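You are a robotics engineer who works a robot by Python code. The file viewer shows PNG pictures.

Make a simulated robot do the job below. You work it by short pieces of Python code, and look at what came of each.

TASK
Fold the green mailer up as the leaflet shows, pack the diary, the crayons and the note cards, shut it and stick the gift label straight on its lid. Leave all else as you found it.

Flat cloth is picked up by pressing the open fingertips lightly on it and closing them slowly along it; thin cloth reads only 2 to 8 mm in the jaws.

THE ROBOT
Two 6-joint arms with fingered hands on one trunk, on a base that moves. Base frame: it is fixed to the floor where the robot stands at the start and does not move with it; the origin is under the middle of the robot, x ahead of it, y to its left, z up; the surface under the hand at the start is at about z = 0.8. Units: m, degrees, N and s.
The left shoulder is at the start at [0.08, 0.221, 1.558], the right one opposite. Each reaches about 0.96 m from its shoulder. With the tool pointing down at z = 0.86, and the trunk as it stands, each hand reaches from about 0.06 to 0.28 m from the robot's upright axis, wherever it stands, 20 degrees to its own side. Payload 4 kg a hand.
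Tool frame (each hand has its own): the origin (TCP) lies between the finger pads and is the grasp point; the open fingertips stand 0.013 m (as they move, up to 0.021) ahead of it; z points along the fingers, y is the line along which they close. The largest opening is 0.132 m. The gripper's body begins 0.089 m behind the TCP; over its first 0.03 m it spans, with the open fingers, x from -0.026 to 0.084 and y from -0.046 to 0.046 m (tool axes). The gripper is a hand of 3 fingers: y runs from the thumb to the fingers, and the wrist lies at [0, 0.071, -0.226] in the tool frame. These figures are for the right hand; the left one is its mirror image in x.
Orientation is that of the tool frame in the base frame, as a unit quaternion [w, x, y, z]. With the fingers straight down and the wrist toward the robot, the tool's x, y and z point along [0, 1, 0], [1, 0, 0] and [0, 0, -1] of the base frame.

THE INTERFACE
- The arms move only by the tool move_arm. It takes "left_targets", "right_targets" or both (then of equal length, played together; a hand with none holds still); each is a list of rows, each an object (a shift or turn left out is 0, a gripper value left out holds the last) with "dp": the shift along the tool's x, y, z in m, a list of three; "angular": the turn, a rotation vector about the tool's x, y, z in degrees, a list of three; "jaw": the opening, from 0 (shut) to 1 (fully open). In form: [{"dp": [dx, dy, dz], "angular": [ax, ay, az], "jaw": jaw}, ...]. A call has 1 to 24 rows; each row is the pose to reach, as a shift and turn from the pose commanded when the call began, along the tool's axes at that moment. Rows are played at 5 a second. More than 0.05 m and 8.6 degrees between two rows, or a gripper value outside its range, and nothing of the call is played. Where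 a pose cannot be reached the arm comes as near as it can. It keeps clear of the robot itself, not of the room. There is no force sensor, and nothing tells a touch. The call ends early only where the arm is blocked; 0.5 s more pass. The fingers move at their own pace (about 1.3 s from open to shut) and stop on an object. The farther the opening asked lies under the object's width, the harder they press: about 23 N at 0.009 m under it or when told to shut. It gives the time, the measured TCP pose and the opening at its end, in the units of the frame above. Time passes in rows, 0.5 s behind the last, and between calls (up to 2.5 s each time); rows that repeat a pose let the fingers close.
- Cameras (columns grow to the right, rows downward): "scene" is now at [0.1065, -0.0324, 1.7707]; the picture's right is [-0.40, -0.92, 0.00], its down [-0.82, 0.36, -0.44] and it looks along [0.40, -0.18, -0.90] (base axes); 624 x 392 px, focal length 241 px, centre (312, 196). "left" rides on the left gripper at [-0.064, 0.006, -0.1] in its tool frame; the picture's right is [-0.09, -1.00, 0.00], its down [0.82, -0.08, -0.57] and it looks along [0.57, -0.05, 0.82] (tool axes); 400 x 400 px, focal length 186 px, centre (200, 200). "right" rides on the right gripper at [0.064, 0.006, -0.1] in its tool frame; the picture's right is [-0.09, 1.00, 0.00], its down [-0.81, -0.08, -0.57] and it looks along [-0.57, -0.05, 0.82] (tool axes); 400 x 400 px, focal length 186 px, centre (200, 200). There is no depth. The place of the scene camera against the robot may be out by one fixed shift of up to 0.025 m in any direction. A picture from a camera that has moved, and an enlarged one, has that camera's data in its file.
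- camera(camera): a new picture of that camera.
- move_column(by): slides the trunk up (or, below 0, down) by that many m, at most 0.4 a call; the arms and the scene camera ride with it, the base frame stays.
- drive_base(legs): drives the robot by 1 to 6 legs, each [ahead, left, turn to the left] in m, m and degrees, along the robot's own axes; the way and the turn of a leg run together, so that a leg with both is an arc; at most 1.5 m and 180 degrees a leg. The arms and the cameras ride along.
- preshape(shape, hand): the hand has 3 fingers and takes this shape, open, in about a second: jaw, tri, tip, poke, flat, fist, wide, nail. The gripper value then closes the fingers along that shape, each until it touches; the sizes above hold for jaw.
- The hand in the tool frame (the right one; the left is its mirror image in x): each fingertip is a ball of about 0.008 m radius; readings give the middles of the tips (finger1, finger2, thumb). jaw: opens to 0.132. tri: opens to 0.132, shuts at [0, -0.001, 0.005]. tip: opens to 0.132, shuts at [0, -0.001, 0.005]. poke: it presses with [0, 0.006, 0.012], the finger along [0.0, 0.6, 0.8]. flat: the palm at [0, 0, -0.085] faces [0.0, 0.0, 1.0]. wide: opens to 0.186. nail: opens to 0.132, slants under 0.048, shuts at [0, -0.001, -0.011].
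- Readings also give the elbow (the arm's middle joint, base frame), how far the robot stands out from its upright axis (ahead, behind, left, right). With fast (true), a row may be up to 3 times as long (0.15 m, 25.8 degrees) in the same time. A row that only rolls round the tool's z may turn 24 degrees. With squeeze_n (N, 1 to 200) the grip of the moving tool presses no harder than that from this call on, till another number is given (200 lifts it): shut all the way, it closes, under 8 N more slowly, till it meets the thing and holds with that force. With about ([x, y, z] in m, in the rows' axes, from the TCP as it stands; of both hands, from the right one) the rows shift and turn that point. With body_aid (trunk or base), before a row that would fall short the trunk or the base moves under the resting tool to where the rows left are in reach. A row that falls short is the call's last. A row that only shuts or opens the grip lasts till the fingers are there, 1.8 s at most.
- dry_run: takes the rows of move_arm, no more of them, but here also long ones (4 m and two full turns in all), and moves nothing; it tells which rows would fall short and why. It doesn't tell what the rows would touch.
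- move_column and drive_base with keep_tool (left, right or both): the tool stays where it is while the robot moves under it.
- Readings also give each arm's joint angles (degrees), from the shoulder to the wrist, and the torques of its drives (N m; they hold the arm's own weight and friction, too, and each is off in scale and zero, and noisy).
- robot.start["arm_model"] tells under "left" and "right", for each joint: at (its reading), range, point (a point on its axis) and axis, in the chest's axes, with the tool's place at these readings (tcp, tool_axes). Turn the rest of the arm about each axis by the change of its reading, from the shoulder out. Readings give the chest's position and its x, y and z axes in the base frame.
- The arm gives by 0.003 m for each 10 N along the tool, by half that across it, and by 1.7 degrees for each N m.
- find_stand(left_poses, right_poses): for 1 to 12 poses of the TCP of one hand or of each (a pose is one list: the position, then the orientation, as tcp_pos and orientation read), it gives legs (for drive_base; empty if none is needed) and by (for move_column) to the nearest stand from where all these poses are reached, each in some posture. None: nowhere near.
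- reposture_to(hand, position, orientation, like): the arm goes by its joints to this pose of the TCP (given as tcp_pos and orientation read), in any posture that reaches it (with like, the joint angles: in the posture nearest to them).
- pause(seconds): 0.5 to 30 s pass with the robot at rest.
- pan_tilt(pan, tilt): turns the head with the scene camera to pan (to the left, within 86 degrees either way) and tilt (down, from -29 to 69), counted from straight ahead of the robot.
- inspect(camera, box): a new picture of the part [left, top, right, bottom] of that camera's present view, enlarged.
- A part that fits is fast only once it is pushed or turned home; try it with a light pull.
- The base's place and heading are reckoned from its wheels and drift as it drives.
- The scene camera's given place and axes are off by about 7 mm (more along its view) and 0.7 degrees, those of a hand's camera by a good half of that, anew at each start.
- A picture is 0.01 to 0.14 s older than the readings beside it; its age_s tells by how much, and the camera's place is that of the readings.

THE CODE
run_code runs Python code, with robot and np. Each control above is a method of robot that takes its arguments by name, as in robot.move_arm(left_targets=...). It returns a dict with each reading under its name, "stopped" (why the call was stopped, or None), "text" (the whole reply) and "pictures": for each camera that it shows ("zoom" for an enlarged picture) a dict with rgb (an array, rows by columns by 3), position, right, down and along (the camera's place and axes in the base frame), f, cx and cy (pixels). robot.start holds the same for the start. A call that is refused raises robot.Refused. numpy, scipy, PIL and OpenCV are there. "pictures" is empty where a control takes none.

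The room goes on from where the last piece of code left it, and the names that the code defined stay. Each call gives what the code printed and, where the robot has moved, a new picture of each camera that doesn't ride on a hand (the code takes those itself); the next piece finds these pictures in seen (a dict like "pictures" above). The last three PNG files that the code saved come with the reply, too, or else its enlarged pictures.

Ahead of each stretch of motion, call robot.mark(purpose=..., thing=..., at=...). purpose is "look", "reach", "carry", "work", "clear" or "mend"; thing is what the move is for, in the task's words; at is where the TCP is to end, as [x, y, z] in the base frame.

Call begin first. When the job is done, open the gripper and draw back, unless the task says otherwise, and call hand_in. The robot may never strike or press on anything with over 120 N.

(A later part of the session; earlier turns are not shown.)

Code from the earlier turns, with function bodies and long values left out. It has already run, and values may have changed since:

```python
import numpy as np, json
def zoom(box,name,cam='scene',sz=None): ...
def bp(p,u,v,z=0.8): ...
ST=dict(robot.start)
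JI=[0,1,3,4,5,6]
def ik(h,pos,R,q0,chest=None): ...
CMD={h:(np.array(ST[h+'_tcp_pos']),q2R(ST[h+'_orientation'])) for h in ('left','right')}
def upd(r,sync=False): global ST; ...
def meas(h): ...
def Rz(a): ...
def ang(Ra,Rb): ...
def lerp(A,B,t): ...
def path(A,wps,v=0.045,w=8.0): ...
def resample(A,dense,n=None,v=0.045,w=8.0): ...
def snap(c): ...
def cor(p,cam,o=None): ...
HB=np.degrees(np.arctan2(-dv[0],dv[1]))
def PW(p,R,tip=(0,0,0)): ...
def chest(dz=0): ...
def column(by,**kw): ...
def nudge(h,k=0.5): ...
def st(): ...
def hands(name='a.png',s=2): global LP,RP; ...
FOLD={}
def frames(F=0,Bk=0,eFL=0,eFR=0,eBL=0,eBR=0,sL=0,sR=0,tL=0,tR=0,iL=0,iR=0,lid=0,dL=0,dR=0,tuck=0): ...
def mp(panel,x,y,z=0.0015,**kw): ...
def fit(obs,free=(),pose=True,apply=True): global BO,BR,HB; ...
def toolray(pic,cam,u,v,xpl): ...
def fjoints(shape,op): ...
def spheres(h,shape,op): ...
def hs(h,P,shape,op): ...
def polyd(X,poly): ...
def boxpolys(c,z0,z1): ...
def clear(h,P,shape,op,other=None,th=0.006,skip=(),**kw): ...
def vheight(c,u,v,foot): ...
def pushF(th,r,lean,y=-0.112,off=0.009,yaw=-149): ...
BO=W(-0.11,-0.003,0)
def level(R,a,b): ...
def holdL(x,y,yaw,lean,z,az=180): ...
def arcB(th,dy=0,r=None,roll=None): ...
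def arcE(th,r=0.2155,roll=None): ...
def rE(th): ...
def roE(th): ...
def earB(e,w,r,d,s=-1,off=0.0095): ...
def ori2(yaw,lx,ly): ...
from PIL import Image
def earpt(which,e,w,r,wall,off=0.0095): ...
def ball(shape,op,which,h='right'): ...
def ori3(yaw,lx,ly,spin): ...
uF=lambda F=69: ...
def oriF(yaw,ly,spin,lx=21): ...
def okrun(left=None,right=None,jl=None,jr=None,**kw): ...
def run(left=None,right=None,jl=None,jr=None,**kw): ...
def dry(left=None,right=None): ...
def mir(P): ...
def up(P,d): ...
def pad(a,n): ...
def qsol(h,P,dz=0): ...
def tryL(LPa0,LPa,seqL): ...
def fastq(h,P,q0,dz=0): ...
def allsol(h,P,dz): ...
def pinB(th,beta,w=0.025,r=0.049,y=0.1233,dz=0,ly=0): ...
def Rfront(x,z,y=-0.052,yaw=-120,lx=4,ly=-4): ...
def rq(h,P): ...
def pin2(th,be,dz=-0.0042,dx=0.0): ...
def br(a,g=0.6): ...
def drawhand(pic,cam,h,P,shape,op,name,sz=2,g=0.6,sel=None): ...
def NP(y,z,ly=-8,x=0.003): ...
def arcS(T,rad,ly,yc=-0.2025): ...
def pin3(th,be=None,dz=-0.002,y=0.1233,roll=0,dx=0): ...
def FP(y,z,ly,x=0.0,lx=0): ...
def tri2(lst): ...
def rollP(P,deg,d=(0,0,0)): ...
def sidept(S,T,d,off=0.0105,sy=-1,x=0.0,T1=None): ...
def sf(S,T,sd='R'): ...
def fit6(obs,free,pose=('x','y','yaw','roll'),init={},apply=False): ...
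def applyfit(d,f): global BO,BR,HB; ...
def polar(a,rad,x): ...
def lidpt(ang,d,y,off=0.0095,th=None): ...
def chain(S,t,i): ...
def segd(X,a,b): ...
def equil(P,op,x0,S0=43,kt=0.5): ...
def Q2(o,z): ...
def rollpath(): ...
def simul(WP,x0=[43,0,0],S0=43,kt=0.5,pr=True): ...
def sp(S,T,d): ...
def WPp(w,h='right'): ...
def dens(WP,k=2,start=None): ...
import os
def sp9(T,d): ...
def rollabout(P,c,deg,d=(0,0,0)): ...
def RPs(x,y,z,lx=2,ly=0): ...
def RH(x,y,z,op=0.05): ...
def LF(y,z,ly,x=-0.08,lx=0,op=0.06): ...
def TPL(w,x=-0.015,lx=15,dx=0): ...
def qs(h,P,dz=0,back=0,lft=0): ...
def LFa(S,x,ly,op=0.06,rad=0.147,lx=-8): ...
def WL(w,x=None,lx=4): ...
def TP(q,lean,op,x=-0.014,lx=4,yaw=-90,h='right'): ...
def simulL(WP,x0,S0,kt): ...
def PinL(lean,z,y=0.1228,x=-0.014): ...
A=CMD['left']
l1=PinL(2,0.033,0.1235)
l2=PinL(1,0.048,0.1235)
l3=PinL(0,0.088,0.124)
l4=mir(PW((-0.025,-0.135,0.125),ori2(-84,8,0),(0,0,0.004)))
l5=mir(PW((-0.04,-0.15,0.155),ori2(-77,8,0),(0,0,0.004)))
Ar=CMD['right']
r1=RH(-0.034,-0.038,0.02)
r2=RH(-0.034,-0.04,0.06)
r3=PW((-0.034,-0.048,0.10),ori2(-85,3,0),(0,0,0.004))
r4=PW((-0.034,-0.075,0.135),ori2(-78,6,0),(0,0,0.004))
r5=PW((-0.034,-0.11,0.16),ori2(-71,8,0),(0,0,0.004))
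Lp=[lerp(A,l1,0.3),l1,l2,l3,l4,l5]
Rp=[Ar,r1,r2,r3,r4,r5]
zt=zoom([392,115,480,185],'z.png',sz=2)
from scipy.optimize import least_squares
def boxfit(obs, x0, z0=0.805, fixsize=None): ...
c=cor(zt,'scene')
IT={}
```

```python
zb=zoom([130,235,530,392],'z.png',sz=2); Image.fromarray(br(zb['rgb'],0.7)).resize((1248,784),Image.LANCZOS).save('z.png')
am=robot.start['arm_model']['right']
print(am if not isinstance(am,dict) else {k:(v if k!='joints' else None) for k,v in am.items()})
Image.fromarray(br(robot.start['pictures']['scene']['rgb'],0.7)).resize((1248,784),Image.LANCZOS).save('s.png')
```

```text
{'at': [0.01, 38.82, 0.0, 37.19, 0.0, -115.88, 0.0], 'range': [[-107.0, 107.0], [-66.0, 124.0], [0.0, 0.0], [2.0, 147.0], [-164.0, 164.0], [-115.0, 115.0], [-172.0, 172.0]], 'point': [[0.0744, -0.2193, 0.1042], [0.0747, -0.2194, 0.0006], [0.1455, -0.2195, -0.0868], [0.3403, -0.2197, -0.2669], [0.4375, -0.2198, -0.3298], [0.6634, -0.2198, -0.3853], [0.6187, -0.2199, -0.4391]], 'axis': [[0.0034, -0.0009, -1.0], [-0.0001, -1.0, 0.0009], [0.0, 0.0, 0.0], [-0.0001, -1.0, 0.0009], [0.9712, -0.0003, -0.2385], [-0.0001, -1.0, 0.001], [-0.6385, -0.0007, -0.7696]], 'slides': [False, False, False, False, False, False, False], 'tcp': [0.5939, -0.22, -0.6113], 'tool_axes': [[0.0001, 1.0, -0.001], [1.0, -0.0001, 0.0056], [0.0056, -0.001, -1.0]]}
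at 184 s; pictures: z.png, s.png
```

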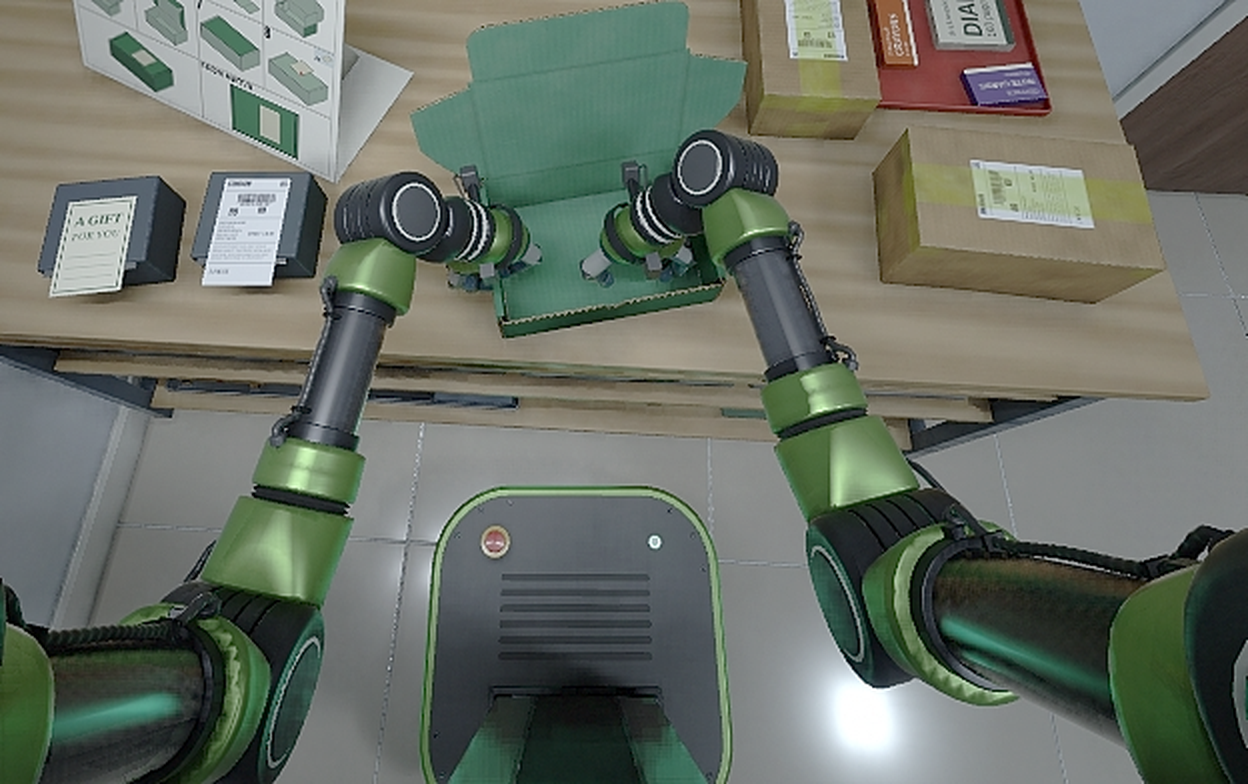

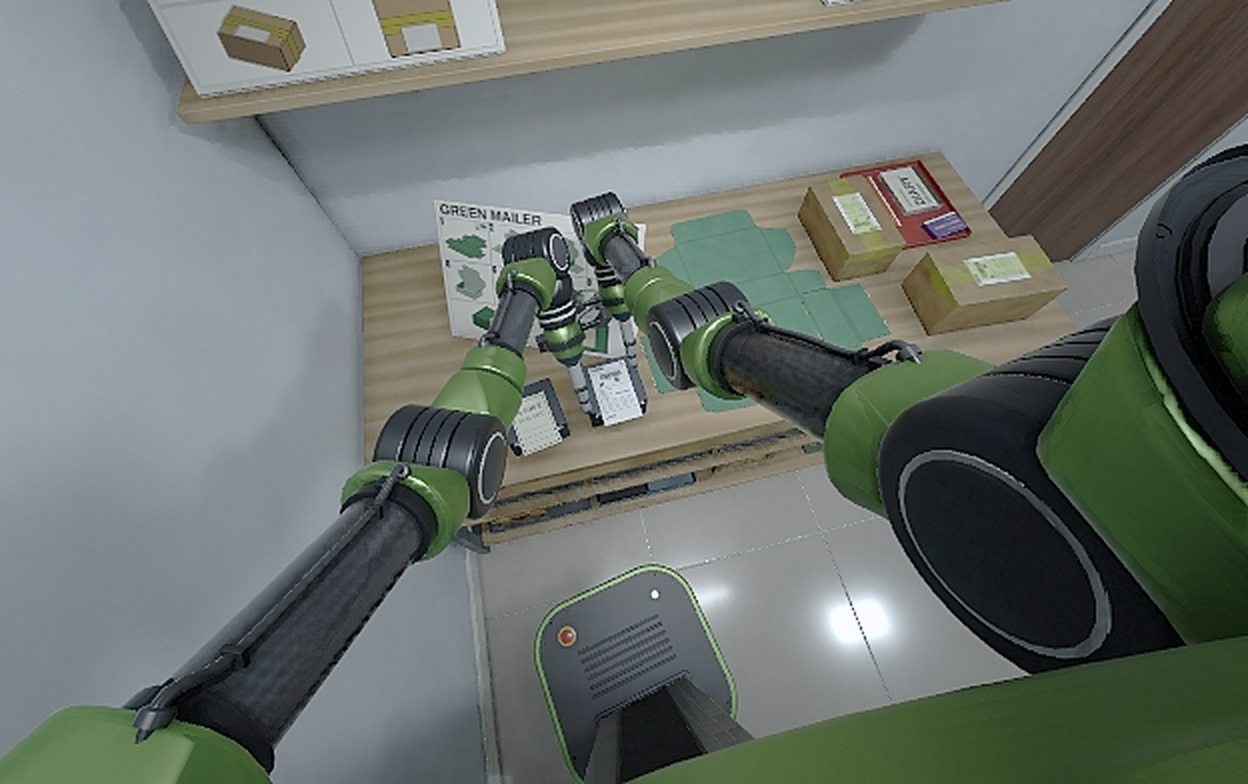

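```python
c=cor(zb,'scene'); bx,by,bh=ST['robot x, y, heading']
def rel(X): return np.round(Rz(-bh)@(X-np.array([bx,by,0])),3)
for z in (0.2,0.28):
    print(z,[rel(bp(c,u/2,v/2,z)).tolist() for u,v in ((575,486),(420,740),(732,740),(450,508),(700,508),(575,690))])
print('table edge',[np.round(bp(c,u/2,v/2,0.801),3).tolist() for u,v in ((0,330),(575,360),(1208,394))])
for z in (0.1,0.2): print('shelf',z,[np.round(bp(c,u/2,v/2,z),3).tolist() for u,v in ((160,407),(575,430),(770,440))])
print('leg',np.round(bp(c,908/2,455/2,0.0),3),np.round(bp(c,170/2,417/2,0.0),3))
print(JI)
```

```text
0.2 [[0.246, -0.005, 0.2], [-0.126, 0.24, 0.2], [-0.124, -0.251, 0.2], [0.209, 0.218, 0.2], [0.21, -0.228, 0.2], [-0.06, -0.004, 0.2]]
0.28 [[0.239, -0.004, 0.28], [-0.113, 0.227, 0.28], [-0.111, -0.237, 0.28], [0.204, 0.207, 0.28], [0.205, -0.215, 0.28], [-0.05, -0.004, 0.28]]
table edge [[0.449, 0.148, 0.801], [0.342, -0.519, 0.801], [0.229, -1.22, 0.801]]
shelf 0.1 [[0.508, 0.305, 0.1], [0.374, -0.526, 0.1], [0.314, -0.908, 0.1]]
shelf 0.2 [[0.484, 0.254, 0.2], [0.359, -0.523, 0.2], [0.303, -0.881, 0.2]]
leg [ 0.266 -1.213  0.   ] [0.508 0.332 0.   ]
[0, 1, 3, 4, 5, 6]
at 184 s; pictures: none, as the robot has not moved
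```

```python
TH=-9.4; EDGE=np.array([0.342,-0.519,0])
def stand(v,dist,hd=TH):
    p=EDGE+Rz(TH)@np.array([-dist,v,0]); return (p[0],p[1],hd)
def chest_at(s,dz):
    return (np.array([s[0],s[1],1.468+dz])+Rz(s[2])@np.array([0.002,-0.004,0]),Rz(s[2]))
def anaik(h,P,ch):
    """closed-ish IK by numeric seeds, normal elbow; returns solutions with q5<0"""
    out=[]
    for s in ([0,20,0,80,0,-80,0],[0,20,0,80,30,-70,140],[0,20,0,80,-30,-70,-140]):
        q,e=ik(h,P[0],P[1],s,ch)
        if e<1e-3 and q[5]<0 and not any(np.abs(q-x).max()<3 for x in out): out.append(q)
    return out
def qq(h,P,ch):
    s=anaik(h,P,ch); return [np.round(q[[0,1,3,4,5,6]]).astype(int).tolist() for q in s][:2] or None
def pickP(name,flip,lx,off=0.0,dz=0.0):
    x,y,a,L,Wd,H=IT[name]
    if name=='cards': a=a+90; 
    yaw=a+(90 if flip else -90)
    R=Rz(a)@ori2(yaw-a,lx,0); c=np.array([x,y,0.805+0.0095+0.012*np.sin(np.radians(abs(lx)))+dz])+Rz(a)@np.array([-off,0,0])
    return (c-R@np.array([0,0,0.005]),R)
def placeP(yaw,ly,x,y,z): return PW((x,y,z),ori2(yaw,0,ly),(0,0,0.005))
for v in (-0.15,-0.25,-0.35):
  for dz in (-0.15,-0.25,-0.33):
    s=stand(v,0.278); ch=chest_at(s,dz)
    print('v',v,'dz',dz,np.round(s,3))
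    print('   diary +90',qq('right',pickP('diary',1,12,0.02),ch),' -90',qq('right',pickP('diary',0,12,0.02),ch))
    print('   place180',qq('right',placeP(180,-12,0,-0.02,0.015),ch),'above',qq('right',placeP(180,-12,0,-0.02,0.11),ch),' place0',qq('right',placeP(0,-12,0,-0.02,0.015),ch))
```

```text
v -0.15 dz -0.15 [ 0.043 -0.622 -9.4  ]
   diary +90 None  -90 None
   place180 [[-44, 3, 109, -11, -72, -146]] above [[-44, 9, 119, -11, -88, -149]]  place0 None
v -0.15 dz -0.25 [ 0.043 -0.622 -9.4  ]
   diary +90 [[8, 58, 36, -39, -79, -92]]  -90 None
   place180 [[-44, 9, 120, -11, -89, -149]] above [[-44, 20, 125, -11, -104, -152]]  place0 None
v -0.15 dz -0.33 [ 0.043 -0.622 -9.4  ]
   diary +90 [[8, 60, 46, -38, -88, -99]]  -90 None
   place180 [[-44, 18, 125, -11, -102, -151]] above None  place0 None
v -0.25 dz -0.15 [ 0.027 -0.72  -9.4  ]
   diary +90 None  -90 None
   place180 [[-53, 14, 95, -17, -72, -136]] above [[-53, 19, 105, -16, -86, -141]]  place0 None
v -0.25 dz -0.25 [ 0.027 -0.72  -9.4  ]
   diary +90 [[-1, 56, 41, -40, -86, -87]]  -90 [[11, 62, 29, 41, -89, 74]]
   place180 [[-53, 20, 105, -16, -86, -141]] above [[-53, 28, 111, -17, -100, -145]]  place0 None
v -0.25 dz -0.33 [ 0.027 -0.72  -9.4  ]
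   diary +90 [[-1, 58, 50, -40, -94, -94]]  -90 [[11, 62, 41, 42, -99, 82]]
   place180 [[-53, 26, 110, -16, -98, -144]] above [[-53, 37, 112, -17, -110, -148]]  place0 None
v -0.35 dz -0.15 [ 0.011 -0.819 -9.4  ]
   diary +90 None  -90 None
   place180 [[-59, 27, 76, -22, -68, -128]] above [[-59, 31, 86, -20, -81, -133]]  place0 [[-50, 52, 32, 33, -110, 36]]
v -0.35 dz -0.25 [ 0.011 -0.819 -9.4  ]
   diary +90 [[-9, 59, 35, -41, -89, -78]]  -90 [[3, 57, 39, 41, -88, 83]]
   place180 [[-59, 31, 86, -20, -81, -133]] above [[-59, 38, 92, -20, -93, -138]]  place0 None
v -0.35 dz -0.33 [ 0.011 -0.819 -9.4  ]
   diary +90 [[-9, 60, 45, -42, -98, -86]]  -90 [[3, 59, 48, 41, -96, 91]]
   place180 [[-59, 37, 91, -20, -91, -137]] above [[-59, 46, 93, -21, -101, -141]]  place0 None
at 184 s; pictures: none, as the robot has not moved
```

```python
s0=dict(robot.start['pictures']['scene']); sn=snap('scene')
Image.fromarray(br(sn['rgb'],0.7)).resize((1248,784),Image.LANCZOS).save('s.png')
zs=zoom([440,0,624,110],'z.png',sz=2)
S1=stand(-0.27,0.282); DZ=-0.22; ch=chest_at(S1,DZ); print(S1)
for n,off in (('diary',0.02),('crayons',0.02)):
    print(n,qq('right',pickP(n,1,12,off),ch),qq('right',pickP(n,1,12,off,0.05),ch),qq('right',pickP(n,1,12,off+0.08,0.13),ch))
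print('cards yaw0',qq('right',(np.array([0.649,-1.15,0.82]),ori2(0,5,0)),ch),'180',qq('right',(np.array([0.649,-1.15,0.82]),ori2(170,0,0)),ch))
print(qq('right',placeP(180,-12,0,-0.02,0.015),ch),qq('right',placeP(180,-12,0,-0.02,0.12),ch))
RT=(np.array([0.60,-1.07,0.97]),ori2(81,18,0)); print('RT',qq('right',RT,ch))
for lx in (30,45,60): print('LT',lx,qq('left',(np.array([0.46,-0.31,1.0]),Rz(25)@ori2(60,lx,0)),ch))
```

```text
(np.float64(0.019688640621596698), np.float64(-0.7393165622817442), -9.4)
diary [[-2, 58, 31, -41, -81, -81]] [[-2, 57, 41, -40, -88, -87]] [[-3, 46, 78, -43, -108, -103]]
crayons [[-12, 55, 38, -41, -91, -75]] [[-12, 55, 46, -42, -97, -80]] None
cards yaw0 None 180 None
[[-54, 20, 99, -17, -81, -138]] [[-54, 28, 106, -17, -95, -143]]
RT None
LT 30 None
LT 45 None
LT 60 None
at 184 s; pictures: s.png, z.png
```

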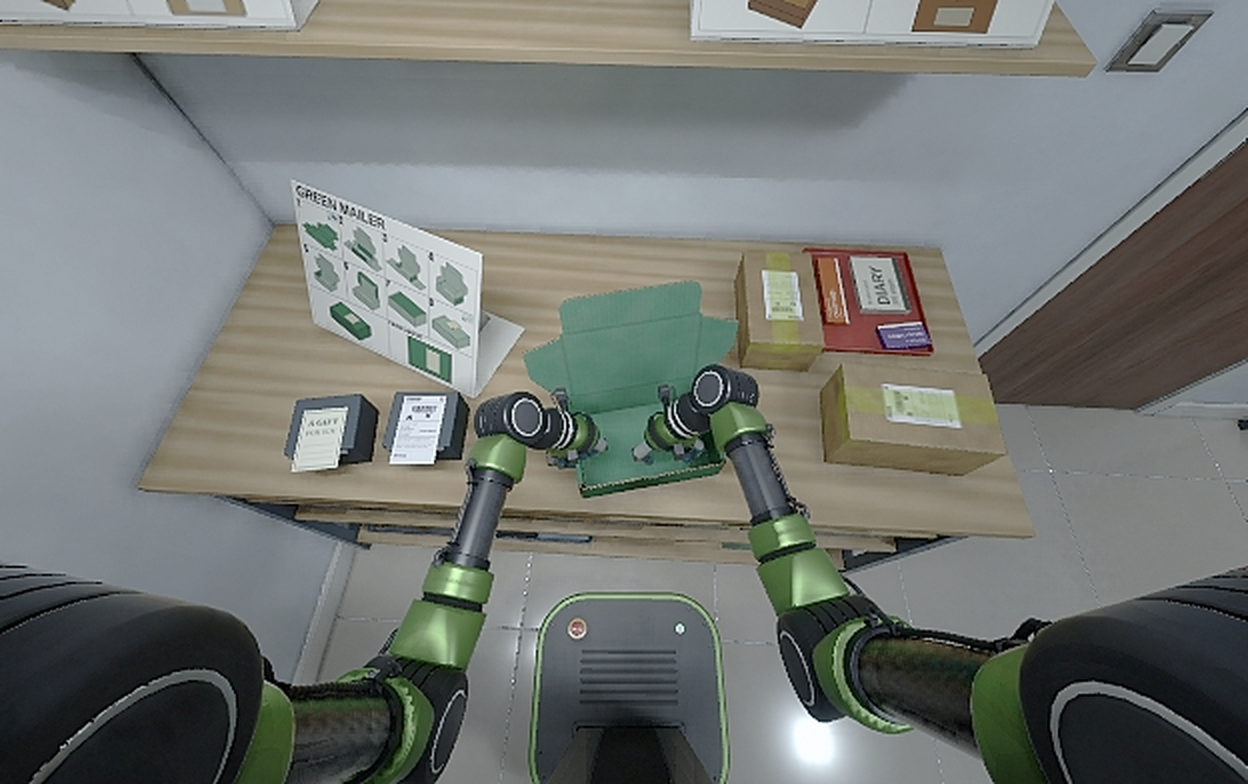

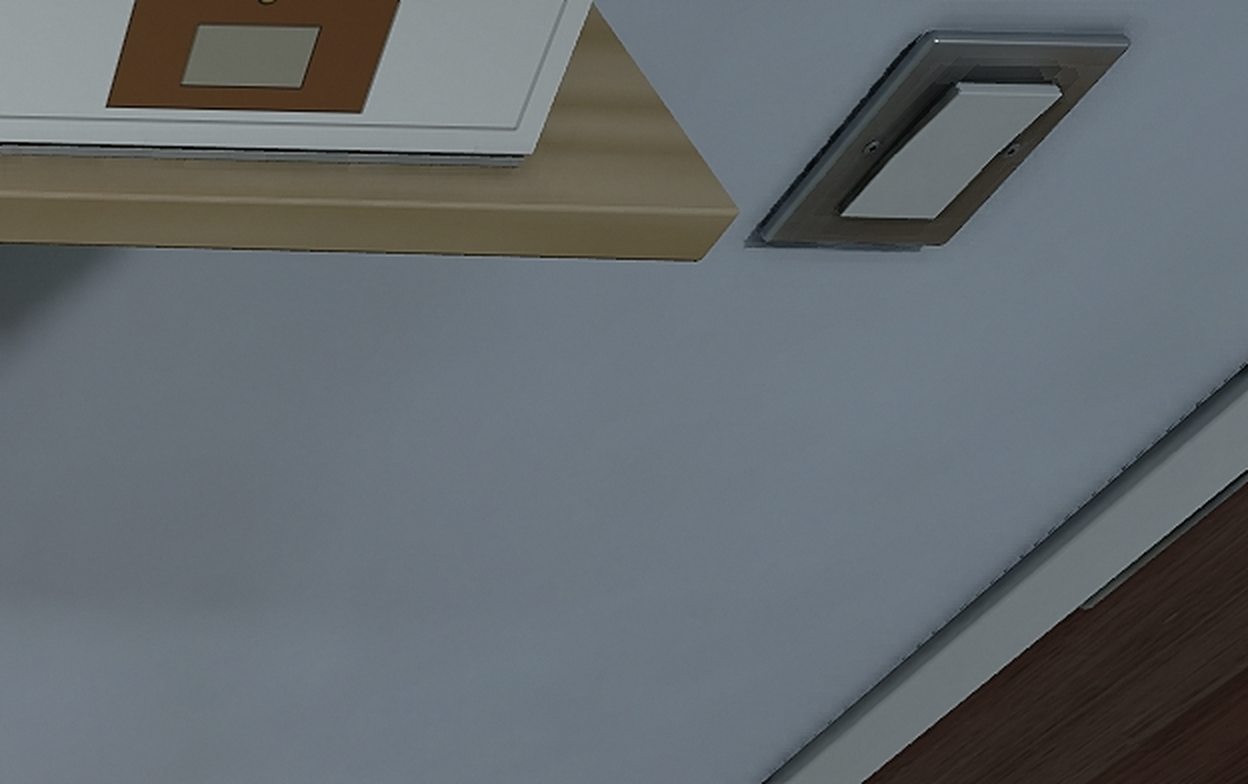

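```python
DZ=-0.2; ch=chest_at(S1,DZ); chn=chest(0); chm=chest_at(S1,0)
print('left park')
for pos in ([0.45,-0.33,0.96],[0.48,-0.30,0.97]):
  for yaw,lx in ((110,20),(130,15),(130,30),(150,15)):
    P=(np.array(pos),ori2(yaw,lx,0)); print(pos,yaw,lx,[qq('left',P,c_) for c_ in (chn,chm,ch)])
print('right travel')
for pos in ([0.58,-1.05,0.96],[0.64,-1.08,0.95]):
  for yaw,lx in ((81,30),(95,25),(81,40)):
    P=(np.array(pos),ori2(yaw,lx,0)); print(pos,yaw,lx,[qq('right',P,c_) for c_ in (chm,ch)])
for n,off in (('diary',0.02),('crayons',0.02)):
    print(n,qq('right',pickP(n,1,12,off),ch),qq('right',pickP(n,1,12,off,0.05),ch))
for pos,yaw,lx in (([0.72,-1.06,0.92],90,20),([0.62,-0.98,0.94],115,20),([0.5,-0.85,0.945],150,10),([0.44,-0.68,0.93],180,0)): print(pos,qq('right',(np.array(pos),ori2(yaw,lx,0)),ch))
for yaw in (150,160,-160): print('cards',yaw,qq('right',(np.array([0.649,-1.15,0.82]),ori2(yaw,0,0)),ch))
for lx in (15,25): print('cards0',lx,qq('right',(np.array([0.649,-1.15,0.82]),ori2(0,lx,0)),ch))
```

```text
left park
[0.45, -0.33, 0.96] 110 20 [[[9, -22, 128, 40, -76, 101]], [[61, -4, 112, 53, -112, 71]], None]
[0.45, -0.33, 0.96] 130 15 [[[6, -23, 129, 32, -66, 124]], [[60, -5, 114, 52, -102, 90]], None]
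[0.45, -0.33, 0.96] 130 30 [[[6, -32, 128, 42, -47, 106]], [[67, -11, 114, 63, -97, 76]], [[67, 3, 136, 72, -111, 111]]]
[0.45, -0.33, 0.96] 150 15 [[[1, -25, 130, 18, -54, 149]], [[60, -9, 117, 50, -89, 105]], [[60, 8, 137, 56, -111, 135]]]
[0.48, -0.3, 0.97] 110 20 [[[15, -17, 125, 42, -82, 98]], [[60, 3, 107, 53, -112, 72]], None]
[0.48, -0.3, 0.97] 130 15 [[[12, -17, 126, 35, -72, 120]], [[59, 1, 109, 52, -102, 91]], None]
[0.48, -0.3, 0.97] 130 30 [[[14, -26, 127, 46, -55, 102]], [[65, -4, 109, 63, -97, 78]], [[65, 10, 130, 71, -110, 111]]]
[0.48, -0.3, 0.97] 150 15 [[[8, -20, 128, 24, -60, 142]], [[59, -2, 112, 50, -89, 106]], [[59, 14, 131, 55, -111, 135]]]
right travel
[0.58, -1.05, 0.96] 81 30 [[[-8, 6, 100, -39, -85, -75]], [[-8, 20, 119, -42, -109, -96]]]
[0.58, -1.05, 0.96] 95 25 [[[-8, 7, 100, -40, -80, -89]], [[-8, 20, 118, -41, -104, -110]]]
[0.58, -1.05, 0.96] 81 40 [[[-8, 1, 103, -40, -75, -67]], [[-8, 14, 124, -40, -101, -89]]]
[0.64, -1.08, 0.95] 81 30 [[[-5, 15, 86, -38, -79, -75]], [[-5, 26, 106, -39, -103, -94]]]
[0.64, -1.08, 0.95] 95 25 [[[-5, 16, 86, -39, -74, -89]], [[-5, 27, 105, -38, -98, -107]]]
[0.64, -1.08, 0.95] 81 40 [[[-5, 10, 90, -39, -70, -68]], [[-5, 20, 111, -37, -95, -87]]]
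diary [[-2, 60, 24, -41, -77, -77]] [[-2, 57, 38, -40, -86, -84]]
crayons [[-12, 56, 33, -41, -88, -72]] [[-12, 55, 43, -42, -95, -78]]
[0.72, -1.06, 0.92] [[-8, 39, 80, -40, -96, -97]]
[0.62, -0.98, 0.94] [[-16, 23, 110, -40, -96, -119]]
[0.5, -0.85, 0.945] [[-34, 14, 126, -36, -102, -144]]
[0.44, -0.68, 0.93] [[-53, 20, 117, -27, -104, -151]]
cards 150 [[6, 29, 82, -10, -72, -165]]
cards 160 None
cards -160 [[12, 31, 78, 26, -78, 141]]
cards0 15 None
cards0 25 None
at 184 s; pictures: none, as the robot has not moved
```

```python
def ride(P,s_from,s_to):
    Q=Rz(s_to[2]-s_from[2]); return (np.array([s_to[0],s_to[1],0])+Q@(P[0]-np.array([s_from[0],s_from[1],0])),Q@P[1])
S0=tuple(ST['robot x, y, heading'])
LPK=(np.array([0.48,-0.30,0.97]),ori2(150,15,0))
RTn=PW((0.02,-0.235,0.165),ori2(80,38,0)); RTf=ride(RTn,S0,S1); print(RTf[0],qq('right',RTn,chn),qq('right',RTf,ch))
A=CMD['left']
Lp=[lerp(A,l1,0.3),l1,l2,l3]+resample(l3,path(l3,[mir(PW((-0.012,-0.14,0.125),ori2(-100,7,0),(0,0,0.004))),LPK],v=0.01,w=2),v=0.03,w=7)
r3=PW((-0.034,-0.045,0.10),ori2(-85,6,0),(0,0,0.004))
mids=[PW((-0.03,-0.07,0.135),ori2(-62,22,0)),PW((-0.02,-0.11,0.15),ori2(-30,34,0)),PW((-0.01,-0.15,0.16),ori2(5,39,0)),PW((0.005,-0.195,0.165),ori2(42,39,0)),RTn]
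Rp=[Ar,r1,r2,r3]+resample(r3,path(r3,mids,v=0.01,w=2),v=0.04,w=8.4)
print(len(Lp),len(Rp)); n=len(Rp); Lq=pad(Lp,n) if len(Lp)<n else Lp
jr=[0.05/0.132]*8+list(np.linspace(0.05,0.128,n-8)/0.132)
for i in range(3,n,2): print(i,clear('left',Lq[i],'jaw',0.05,th=0.015,other=('right',Rp[i],'jaw',jr[i]*0.132)),clear('right',Rp[i],'jaw',jr[i]*0.132,th=0.015),qs('left',Lq[i]),qs('right',Rp[i]))
print(okrun(Lq,Rp))
```

```text
[ 0.4886 -1.0774  0.966 ] [[-2, -12, 117, -36, -74, -75]] [[-2, 5, 139, -36, -105, -97]]
13 25
3 ['HAND thprox-thprox 40'] [] [-10, 110, -82, 111] [-4, 106, -98, 91]
5 [] [] [-13, 119, -78, 120] [-6, 112, -102, 76]
7 [] [] [-16, 123, -73, 125] [-8, 116, -106, 59]
9 [] [] [-18, 125, -67, 131] [-9, 117, -110, 42]
11 [] [] [-20, 127, -62, 138] [-9, 119, -113, 24]
13 [] [] [-20, 128, -60, 142] [-9, 119, -114, 7]
15 [] [] [-20, 128, -60, 142] [-9, 120, -112, -10]
17 [] [] [-20, 128, -60, 142] [-9, 120, -108, -26]
19 [] [] [-20, 128, -60, 142] [-9, 119, -101, -42]
21 [] [] [-20, 128, -60, 142] [-10, 119, -92, -55]
23 [] [] [-20, 128, -60, 142] [-11, 118, -81, -68]
True
at 184 s; pictures: scene
```

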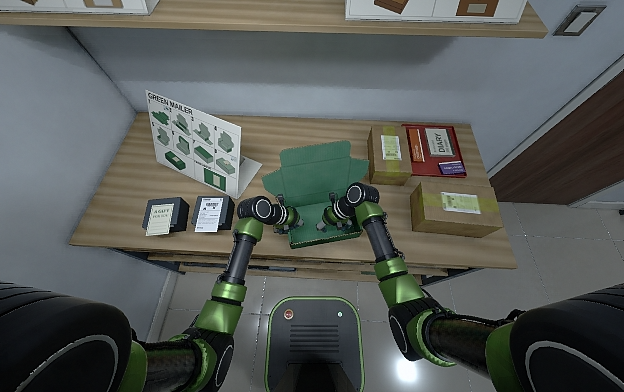

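```python
robot.mark(purpose='clear',thing='green mailer side walls',at=Lq[4][0].tolist())
r=run(left=Lq[:5],right=Rp[:5],jl=[0.03/0.132,0.05/0.132]); st()
zp=zoom([270,170,380,262],'z.png',sz=2); hands('a.png')
```

```text
left pos [ 0.4429 -0.4269  0.9152] err [-0.0015  0.0009 -0.0001] angerr 0.1 open 0.0496 q [-10.5, -12.9, 0.0, 116.8, 33.7, -79.9, 116.0]
right pos [ 0.4383 -0.6147  0.9171] err [-0.0004  0.      0.003 ] angerr 0.5 open 0.0503 q [-11.3, -5.9, 0.0, 111.0, 39.0, -100.4, 84.6]
left B [-0.0146  0.1346  0.1142] tips [[-0.0123, 0.0314, 0.0054], [0.0124, 0.032, 0.0052], [-0.0003, -0.0336, 0.0036]] tq [0.09, 5.13, -1.27, 8.89, 0.55, 0.24, 0.11]
right B [-0.0335 -0.0523  0.1161] tips [[0.0121, 0.0329, 0.0053], [-0.0124, 0.0335, 0.005], [-0.0002, -0.0334, 0.0044]] tq [0.95, 7.68, -2.79, 8.29, 0.21, 0.2, -0.08]
at 187 s; pictures: scene, z.png, a.png
```

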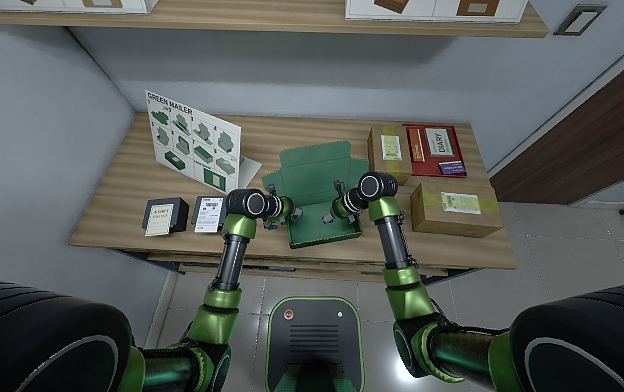

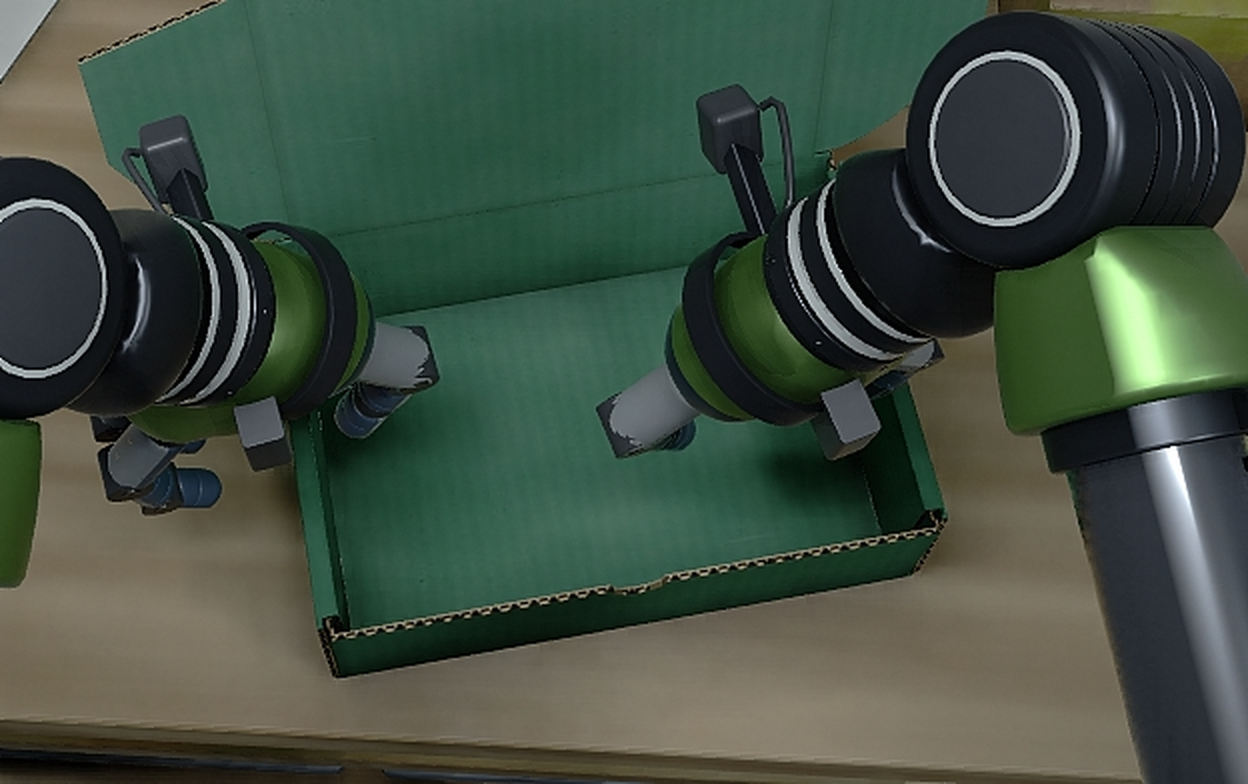

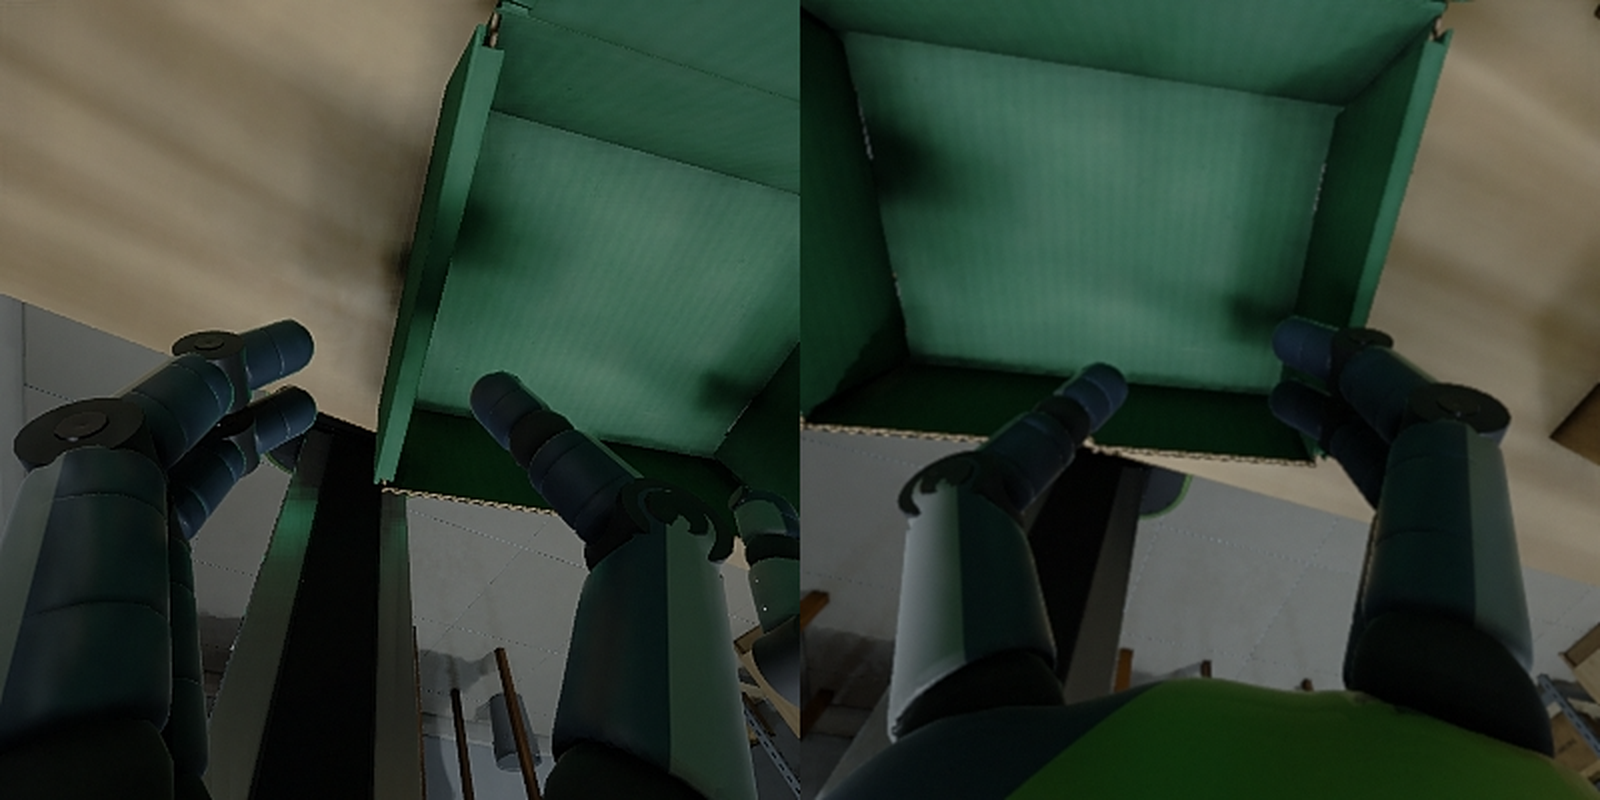

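```python
ims=[br(zoom(b,'z1.png',cam='right')['rgb'],0.5) for b in ([5,30,65,90],[20,115,80,175],[228,65,288,125])]+[br(zoom([345,175,400,230],'z1.png',cam='left')['rgb'],0.5)]; os.remove('z1.png')
Image.fromarray(np.vstack([np.hstack(ims[:2]),np.hstack(ims[2:])])).resize((1200,1200),Image.LANCZOS).save('r.png')
robot.mark(purpose='reach',thing='diary',at=Rp[-1][0].tolist())
r=run(left=Lq[5:],right=Rp[5:],jr=jr[5:],squeeze_n=24); st()
zp=zoom([255,140,385,262],'z.png',sz=2)
```

```text
left pos [ 0.4783 -0.3011  0.9694] err [-0.0017 -0.0011 -0.0006] angerr 0.5 open 0.0496 q [8.4, -21.1, 0.0, 128.8, 24.3, -59.8, 141.7]
right pos [ 0.5049 -0.7923  0.9665] err [-0.0007  0.0005  0.0005] angerr 0.2 open 0.1283 q [-2.6, -12.4, 0.0, 118.6, -36.7, -75.1, -74.5]
left B [0.0303 0.2574 0.1684] tips [[-0.0123, 0.0314, 0.0054], [0.0124, 0.032, 0.0052], [-0.0003, -0.0336, 0.0036]] tq [-0.33, 1.53, -1.55, 9.34, 0.22, 0.42, 0.08]
right B [ 0.0193 -0.2344  0.1655] tips [[0.0121, 0.0716, 0.0049], [-0.0121, 0.0715, 0.0049], [-0.0001, -0.0732, 0.0037]] tq [0.9, 6.01, -2.77, 8.84, -0.74, 0.48, 0.06]
at 191 s; pictures: scene, r.png, z.png
```

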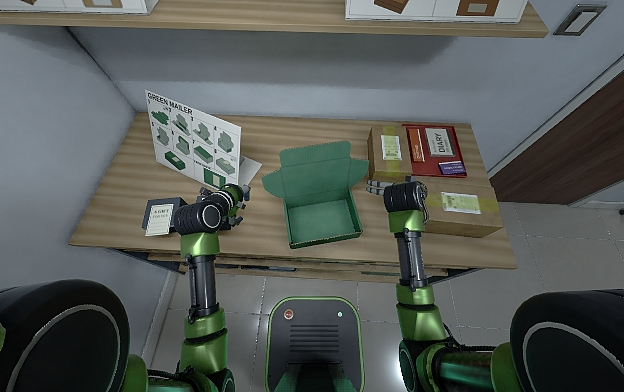

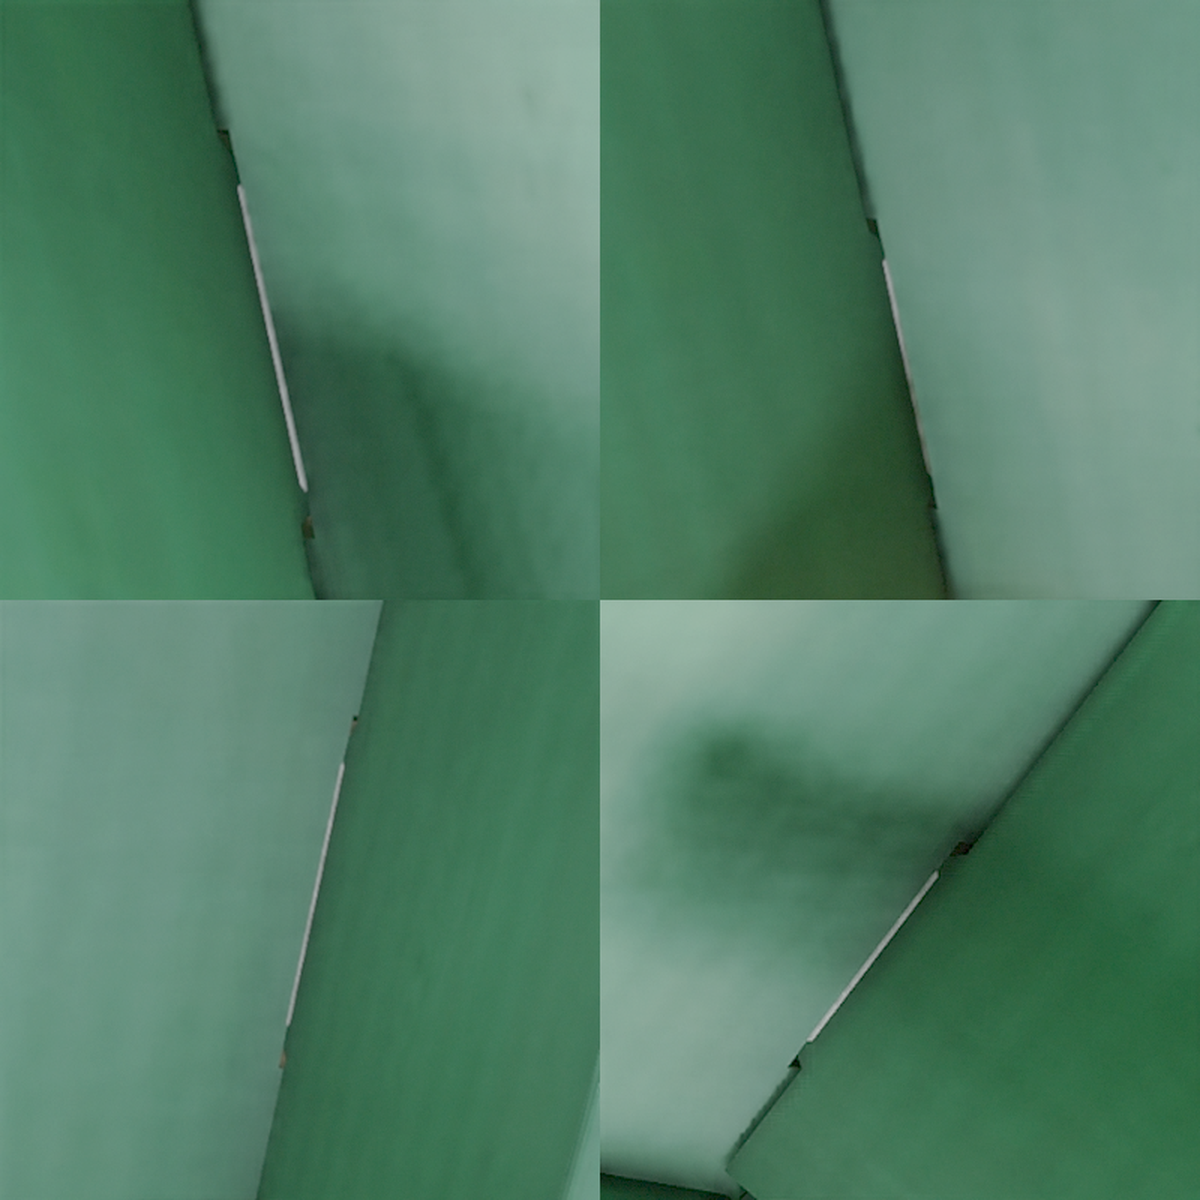

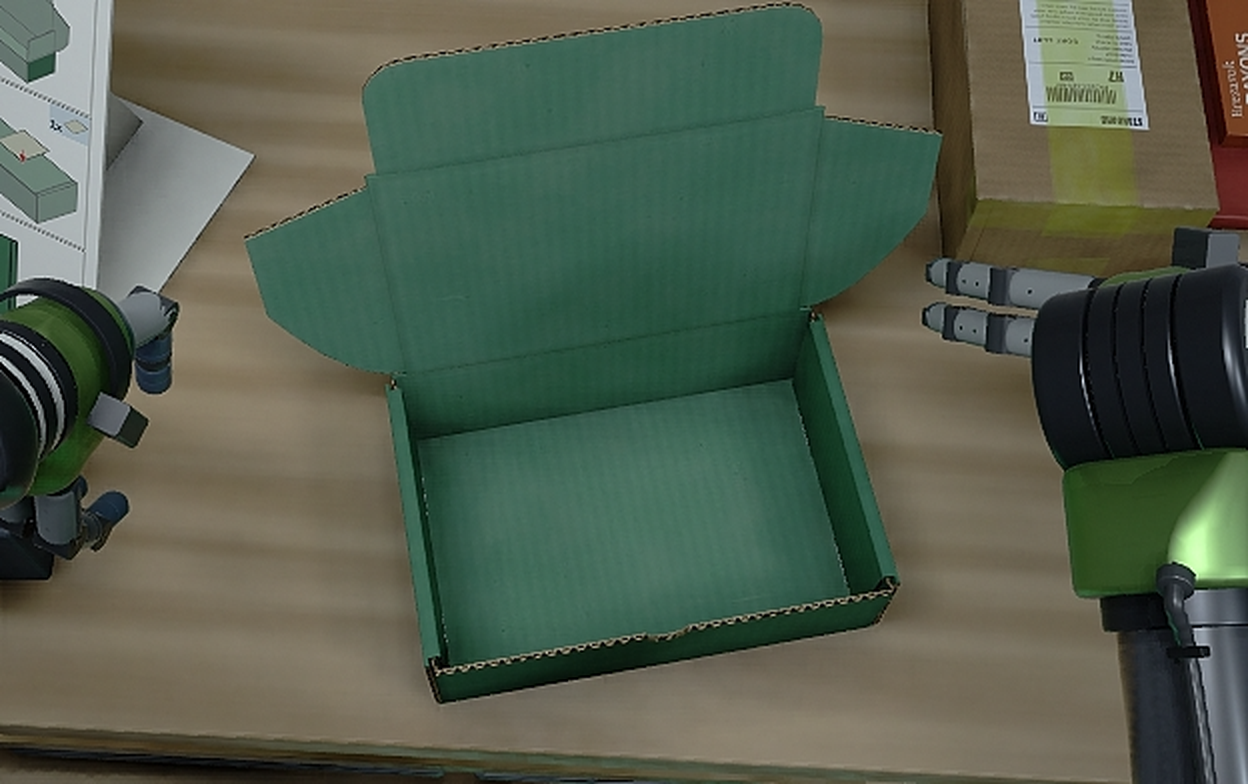

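```python
obs=[(zp,'scene',2,[('back',0.1567,0.1233,391,375),('back',0.1567,-0.1233,813,307),('sR',-0.0815,-0.202,898,581),('base',-0.0815,-0.126,879,624),('front',-0.1567,0.1233,434,672),('base',-0.0815,0.126,438,702),('lid',0.3167,0.1145,367,176),('lid',0.3167,-0.1145,824,107),('dL',0.288,0.181,245,238),('dR',0.288,-0.181,942,131)])]
d,f=fit6(obs,('Bk','F','lid'),pose=('x','y','yaw')); applyfit(d,f); print(BO,HB)
dl=Rz(-S0[2])@np.array([S1[0]-S0[0],S1[1]-S0[1],0]); leg=[float(dl[0]),float(dl[1]),float(S1[2]-S0[2])]; print(leg)
robot.mark(purpose='reach',thing='diary',at=RTf[0].tolist())
r=robot.drive_base(legs=[leg],keep_tool='left'); upd(r); print(r['stopped'],r['robot x, y, heading'],r['time_s'])
S2=tuple(r['robot x, y, heading']); CMD['right']=ride(CMD['right'],S0,S2)
print([meas(h)[0]-CMD[h][0] for h in CMD],[ang(meas(h)[1],CMD[h][1]) for h in CMD])
sA=snap('scene'); zsA=zoom([380,0,564,110],'z.png',sz=2)
r=column(-0.2,keep_tool='both'); print(r['stopped'],r['time_s'],r['chest position'],r['left_joint angles'],r['right_joint angles'])
```

```text
{'x': -1.1, 'y': 1.6, 'yaw': -0.1} {'Bk': 83.0, 'F': 86.0, 'lid': -2.8}
[1.1, 0.0, -0.9, 0.2, -0.7, -0.3, -3.4, 0.5, 0.7, -0.1, 1.3, 0.2, 1.2, 0.4, -0.7, 0.7, 0.4, -0.6, -0.3, -0.4]
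[ 0.4666 -0.5585  0.801 ] 4.225034484511774
[0.028937095675720472, -0.2562904265310939, -3.2]
None [0.016, -0.7472, -9.1] 197.0
[array([-0.002 , -0.001 , -0.0007]), array([-0.0041,  0.0064,  0.0012])] [np.float64(0.24168848032710988), np.float64(0.5606339565663814)]
left [-0.0022 -0.0021 -0.0001]
right [-0.0047  0.0056  0.0011]
None 200.4 [0.0156, -0.7443, 1.2692] [59.1, 14.3, 0.0, 130.6, 55.7, -110.8, 134.3] [-2.6, 4.0, 0.0, 140.3, -37.0, -106.0, -96.9]
at 200 s; pictures: scene, z.png
```

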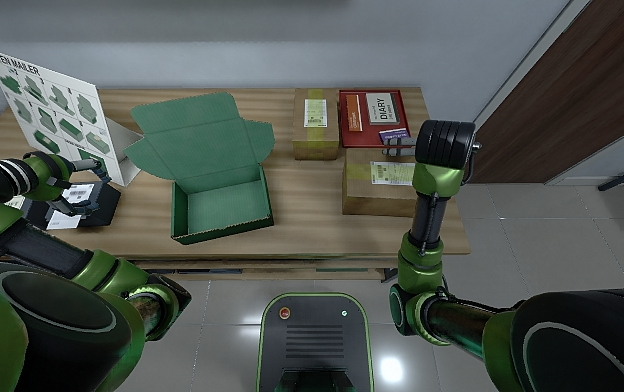

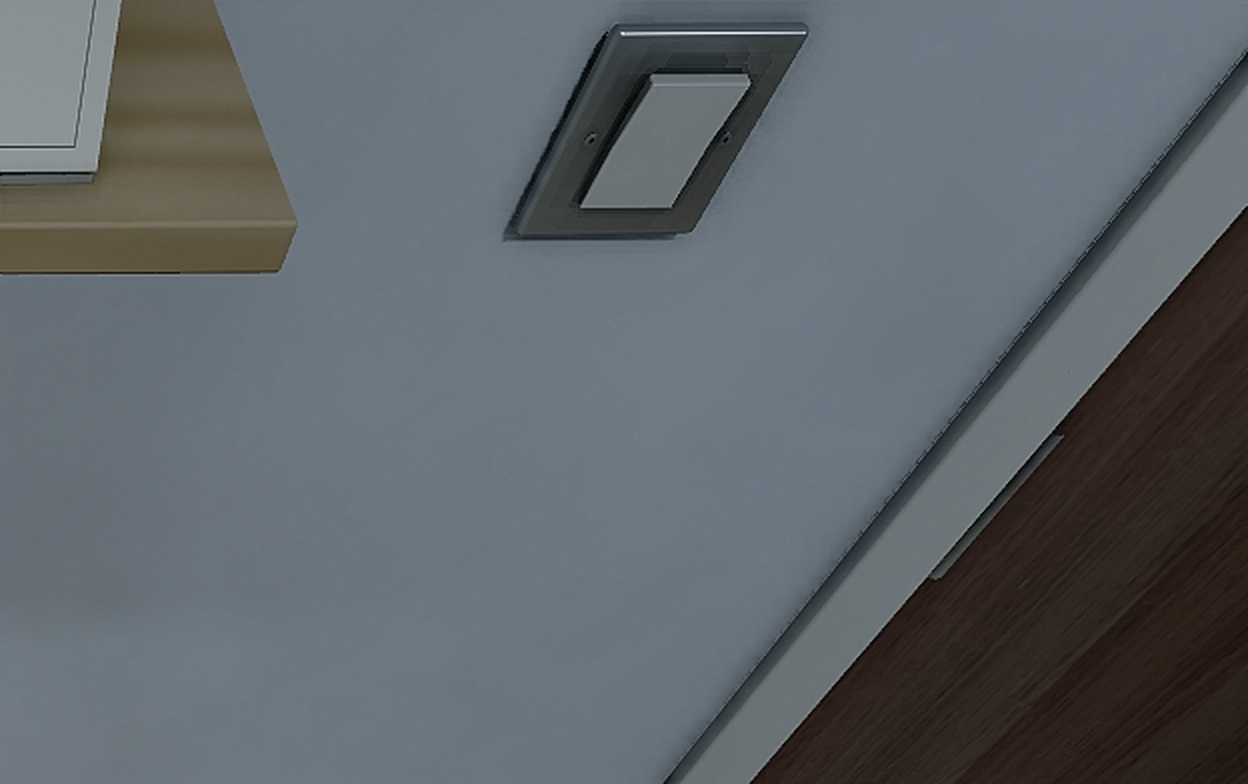

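```python
for h in CMD: CMD[h]=meas(h)
def corS(p):
    q=dict(p); q['hd']=ST['robot x, y, heading'][2]; return cor(q,'scene')
print('shelf corner bottom',tri2([(cor(zs,'scene'),698/2,261/2),(corS(zsA),279/2,271/2)]))
zt2=zoom([330,80,420,155],'z.png',sz=2)
zp=zoom([110,85,290,250],'b.png',sz=2)
RP=snap('right'); Image.fromarray(br(RP['rgb'])).resize((800,800),Image.LANCZOS).save('r.png')
```

```text
shelf corner bottom [ 0.6776 -1.1083  1.3263]
at 200 s; pictures: z.png, b.png, r.png
```

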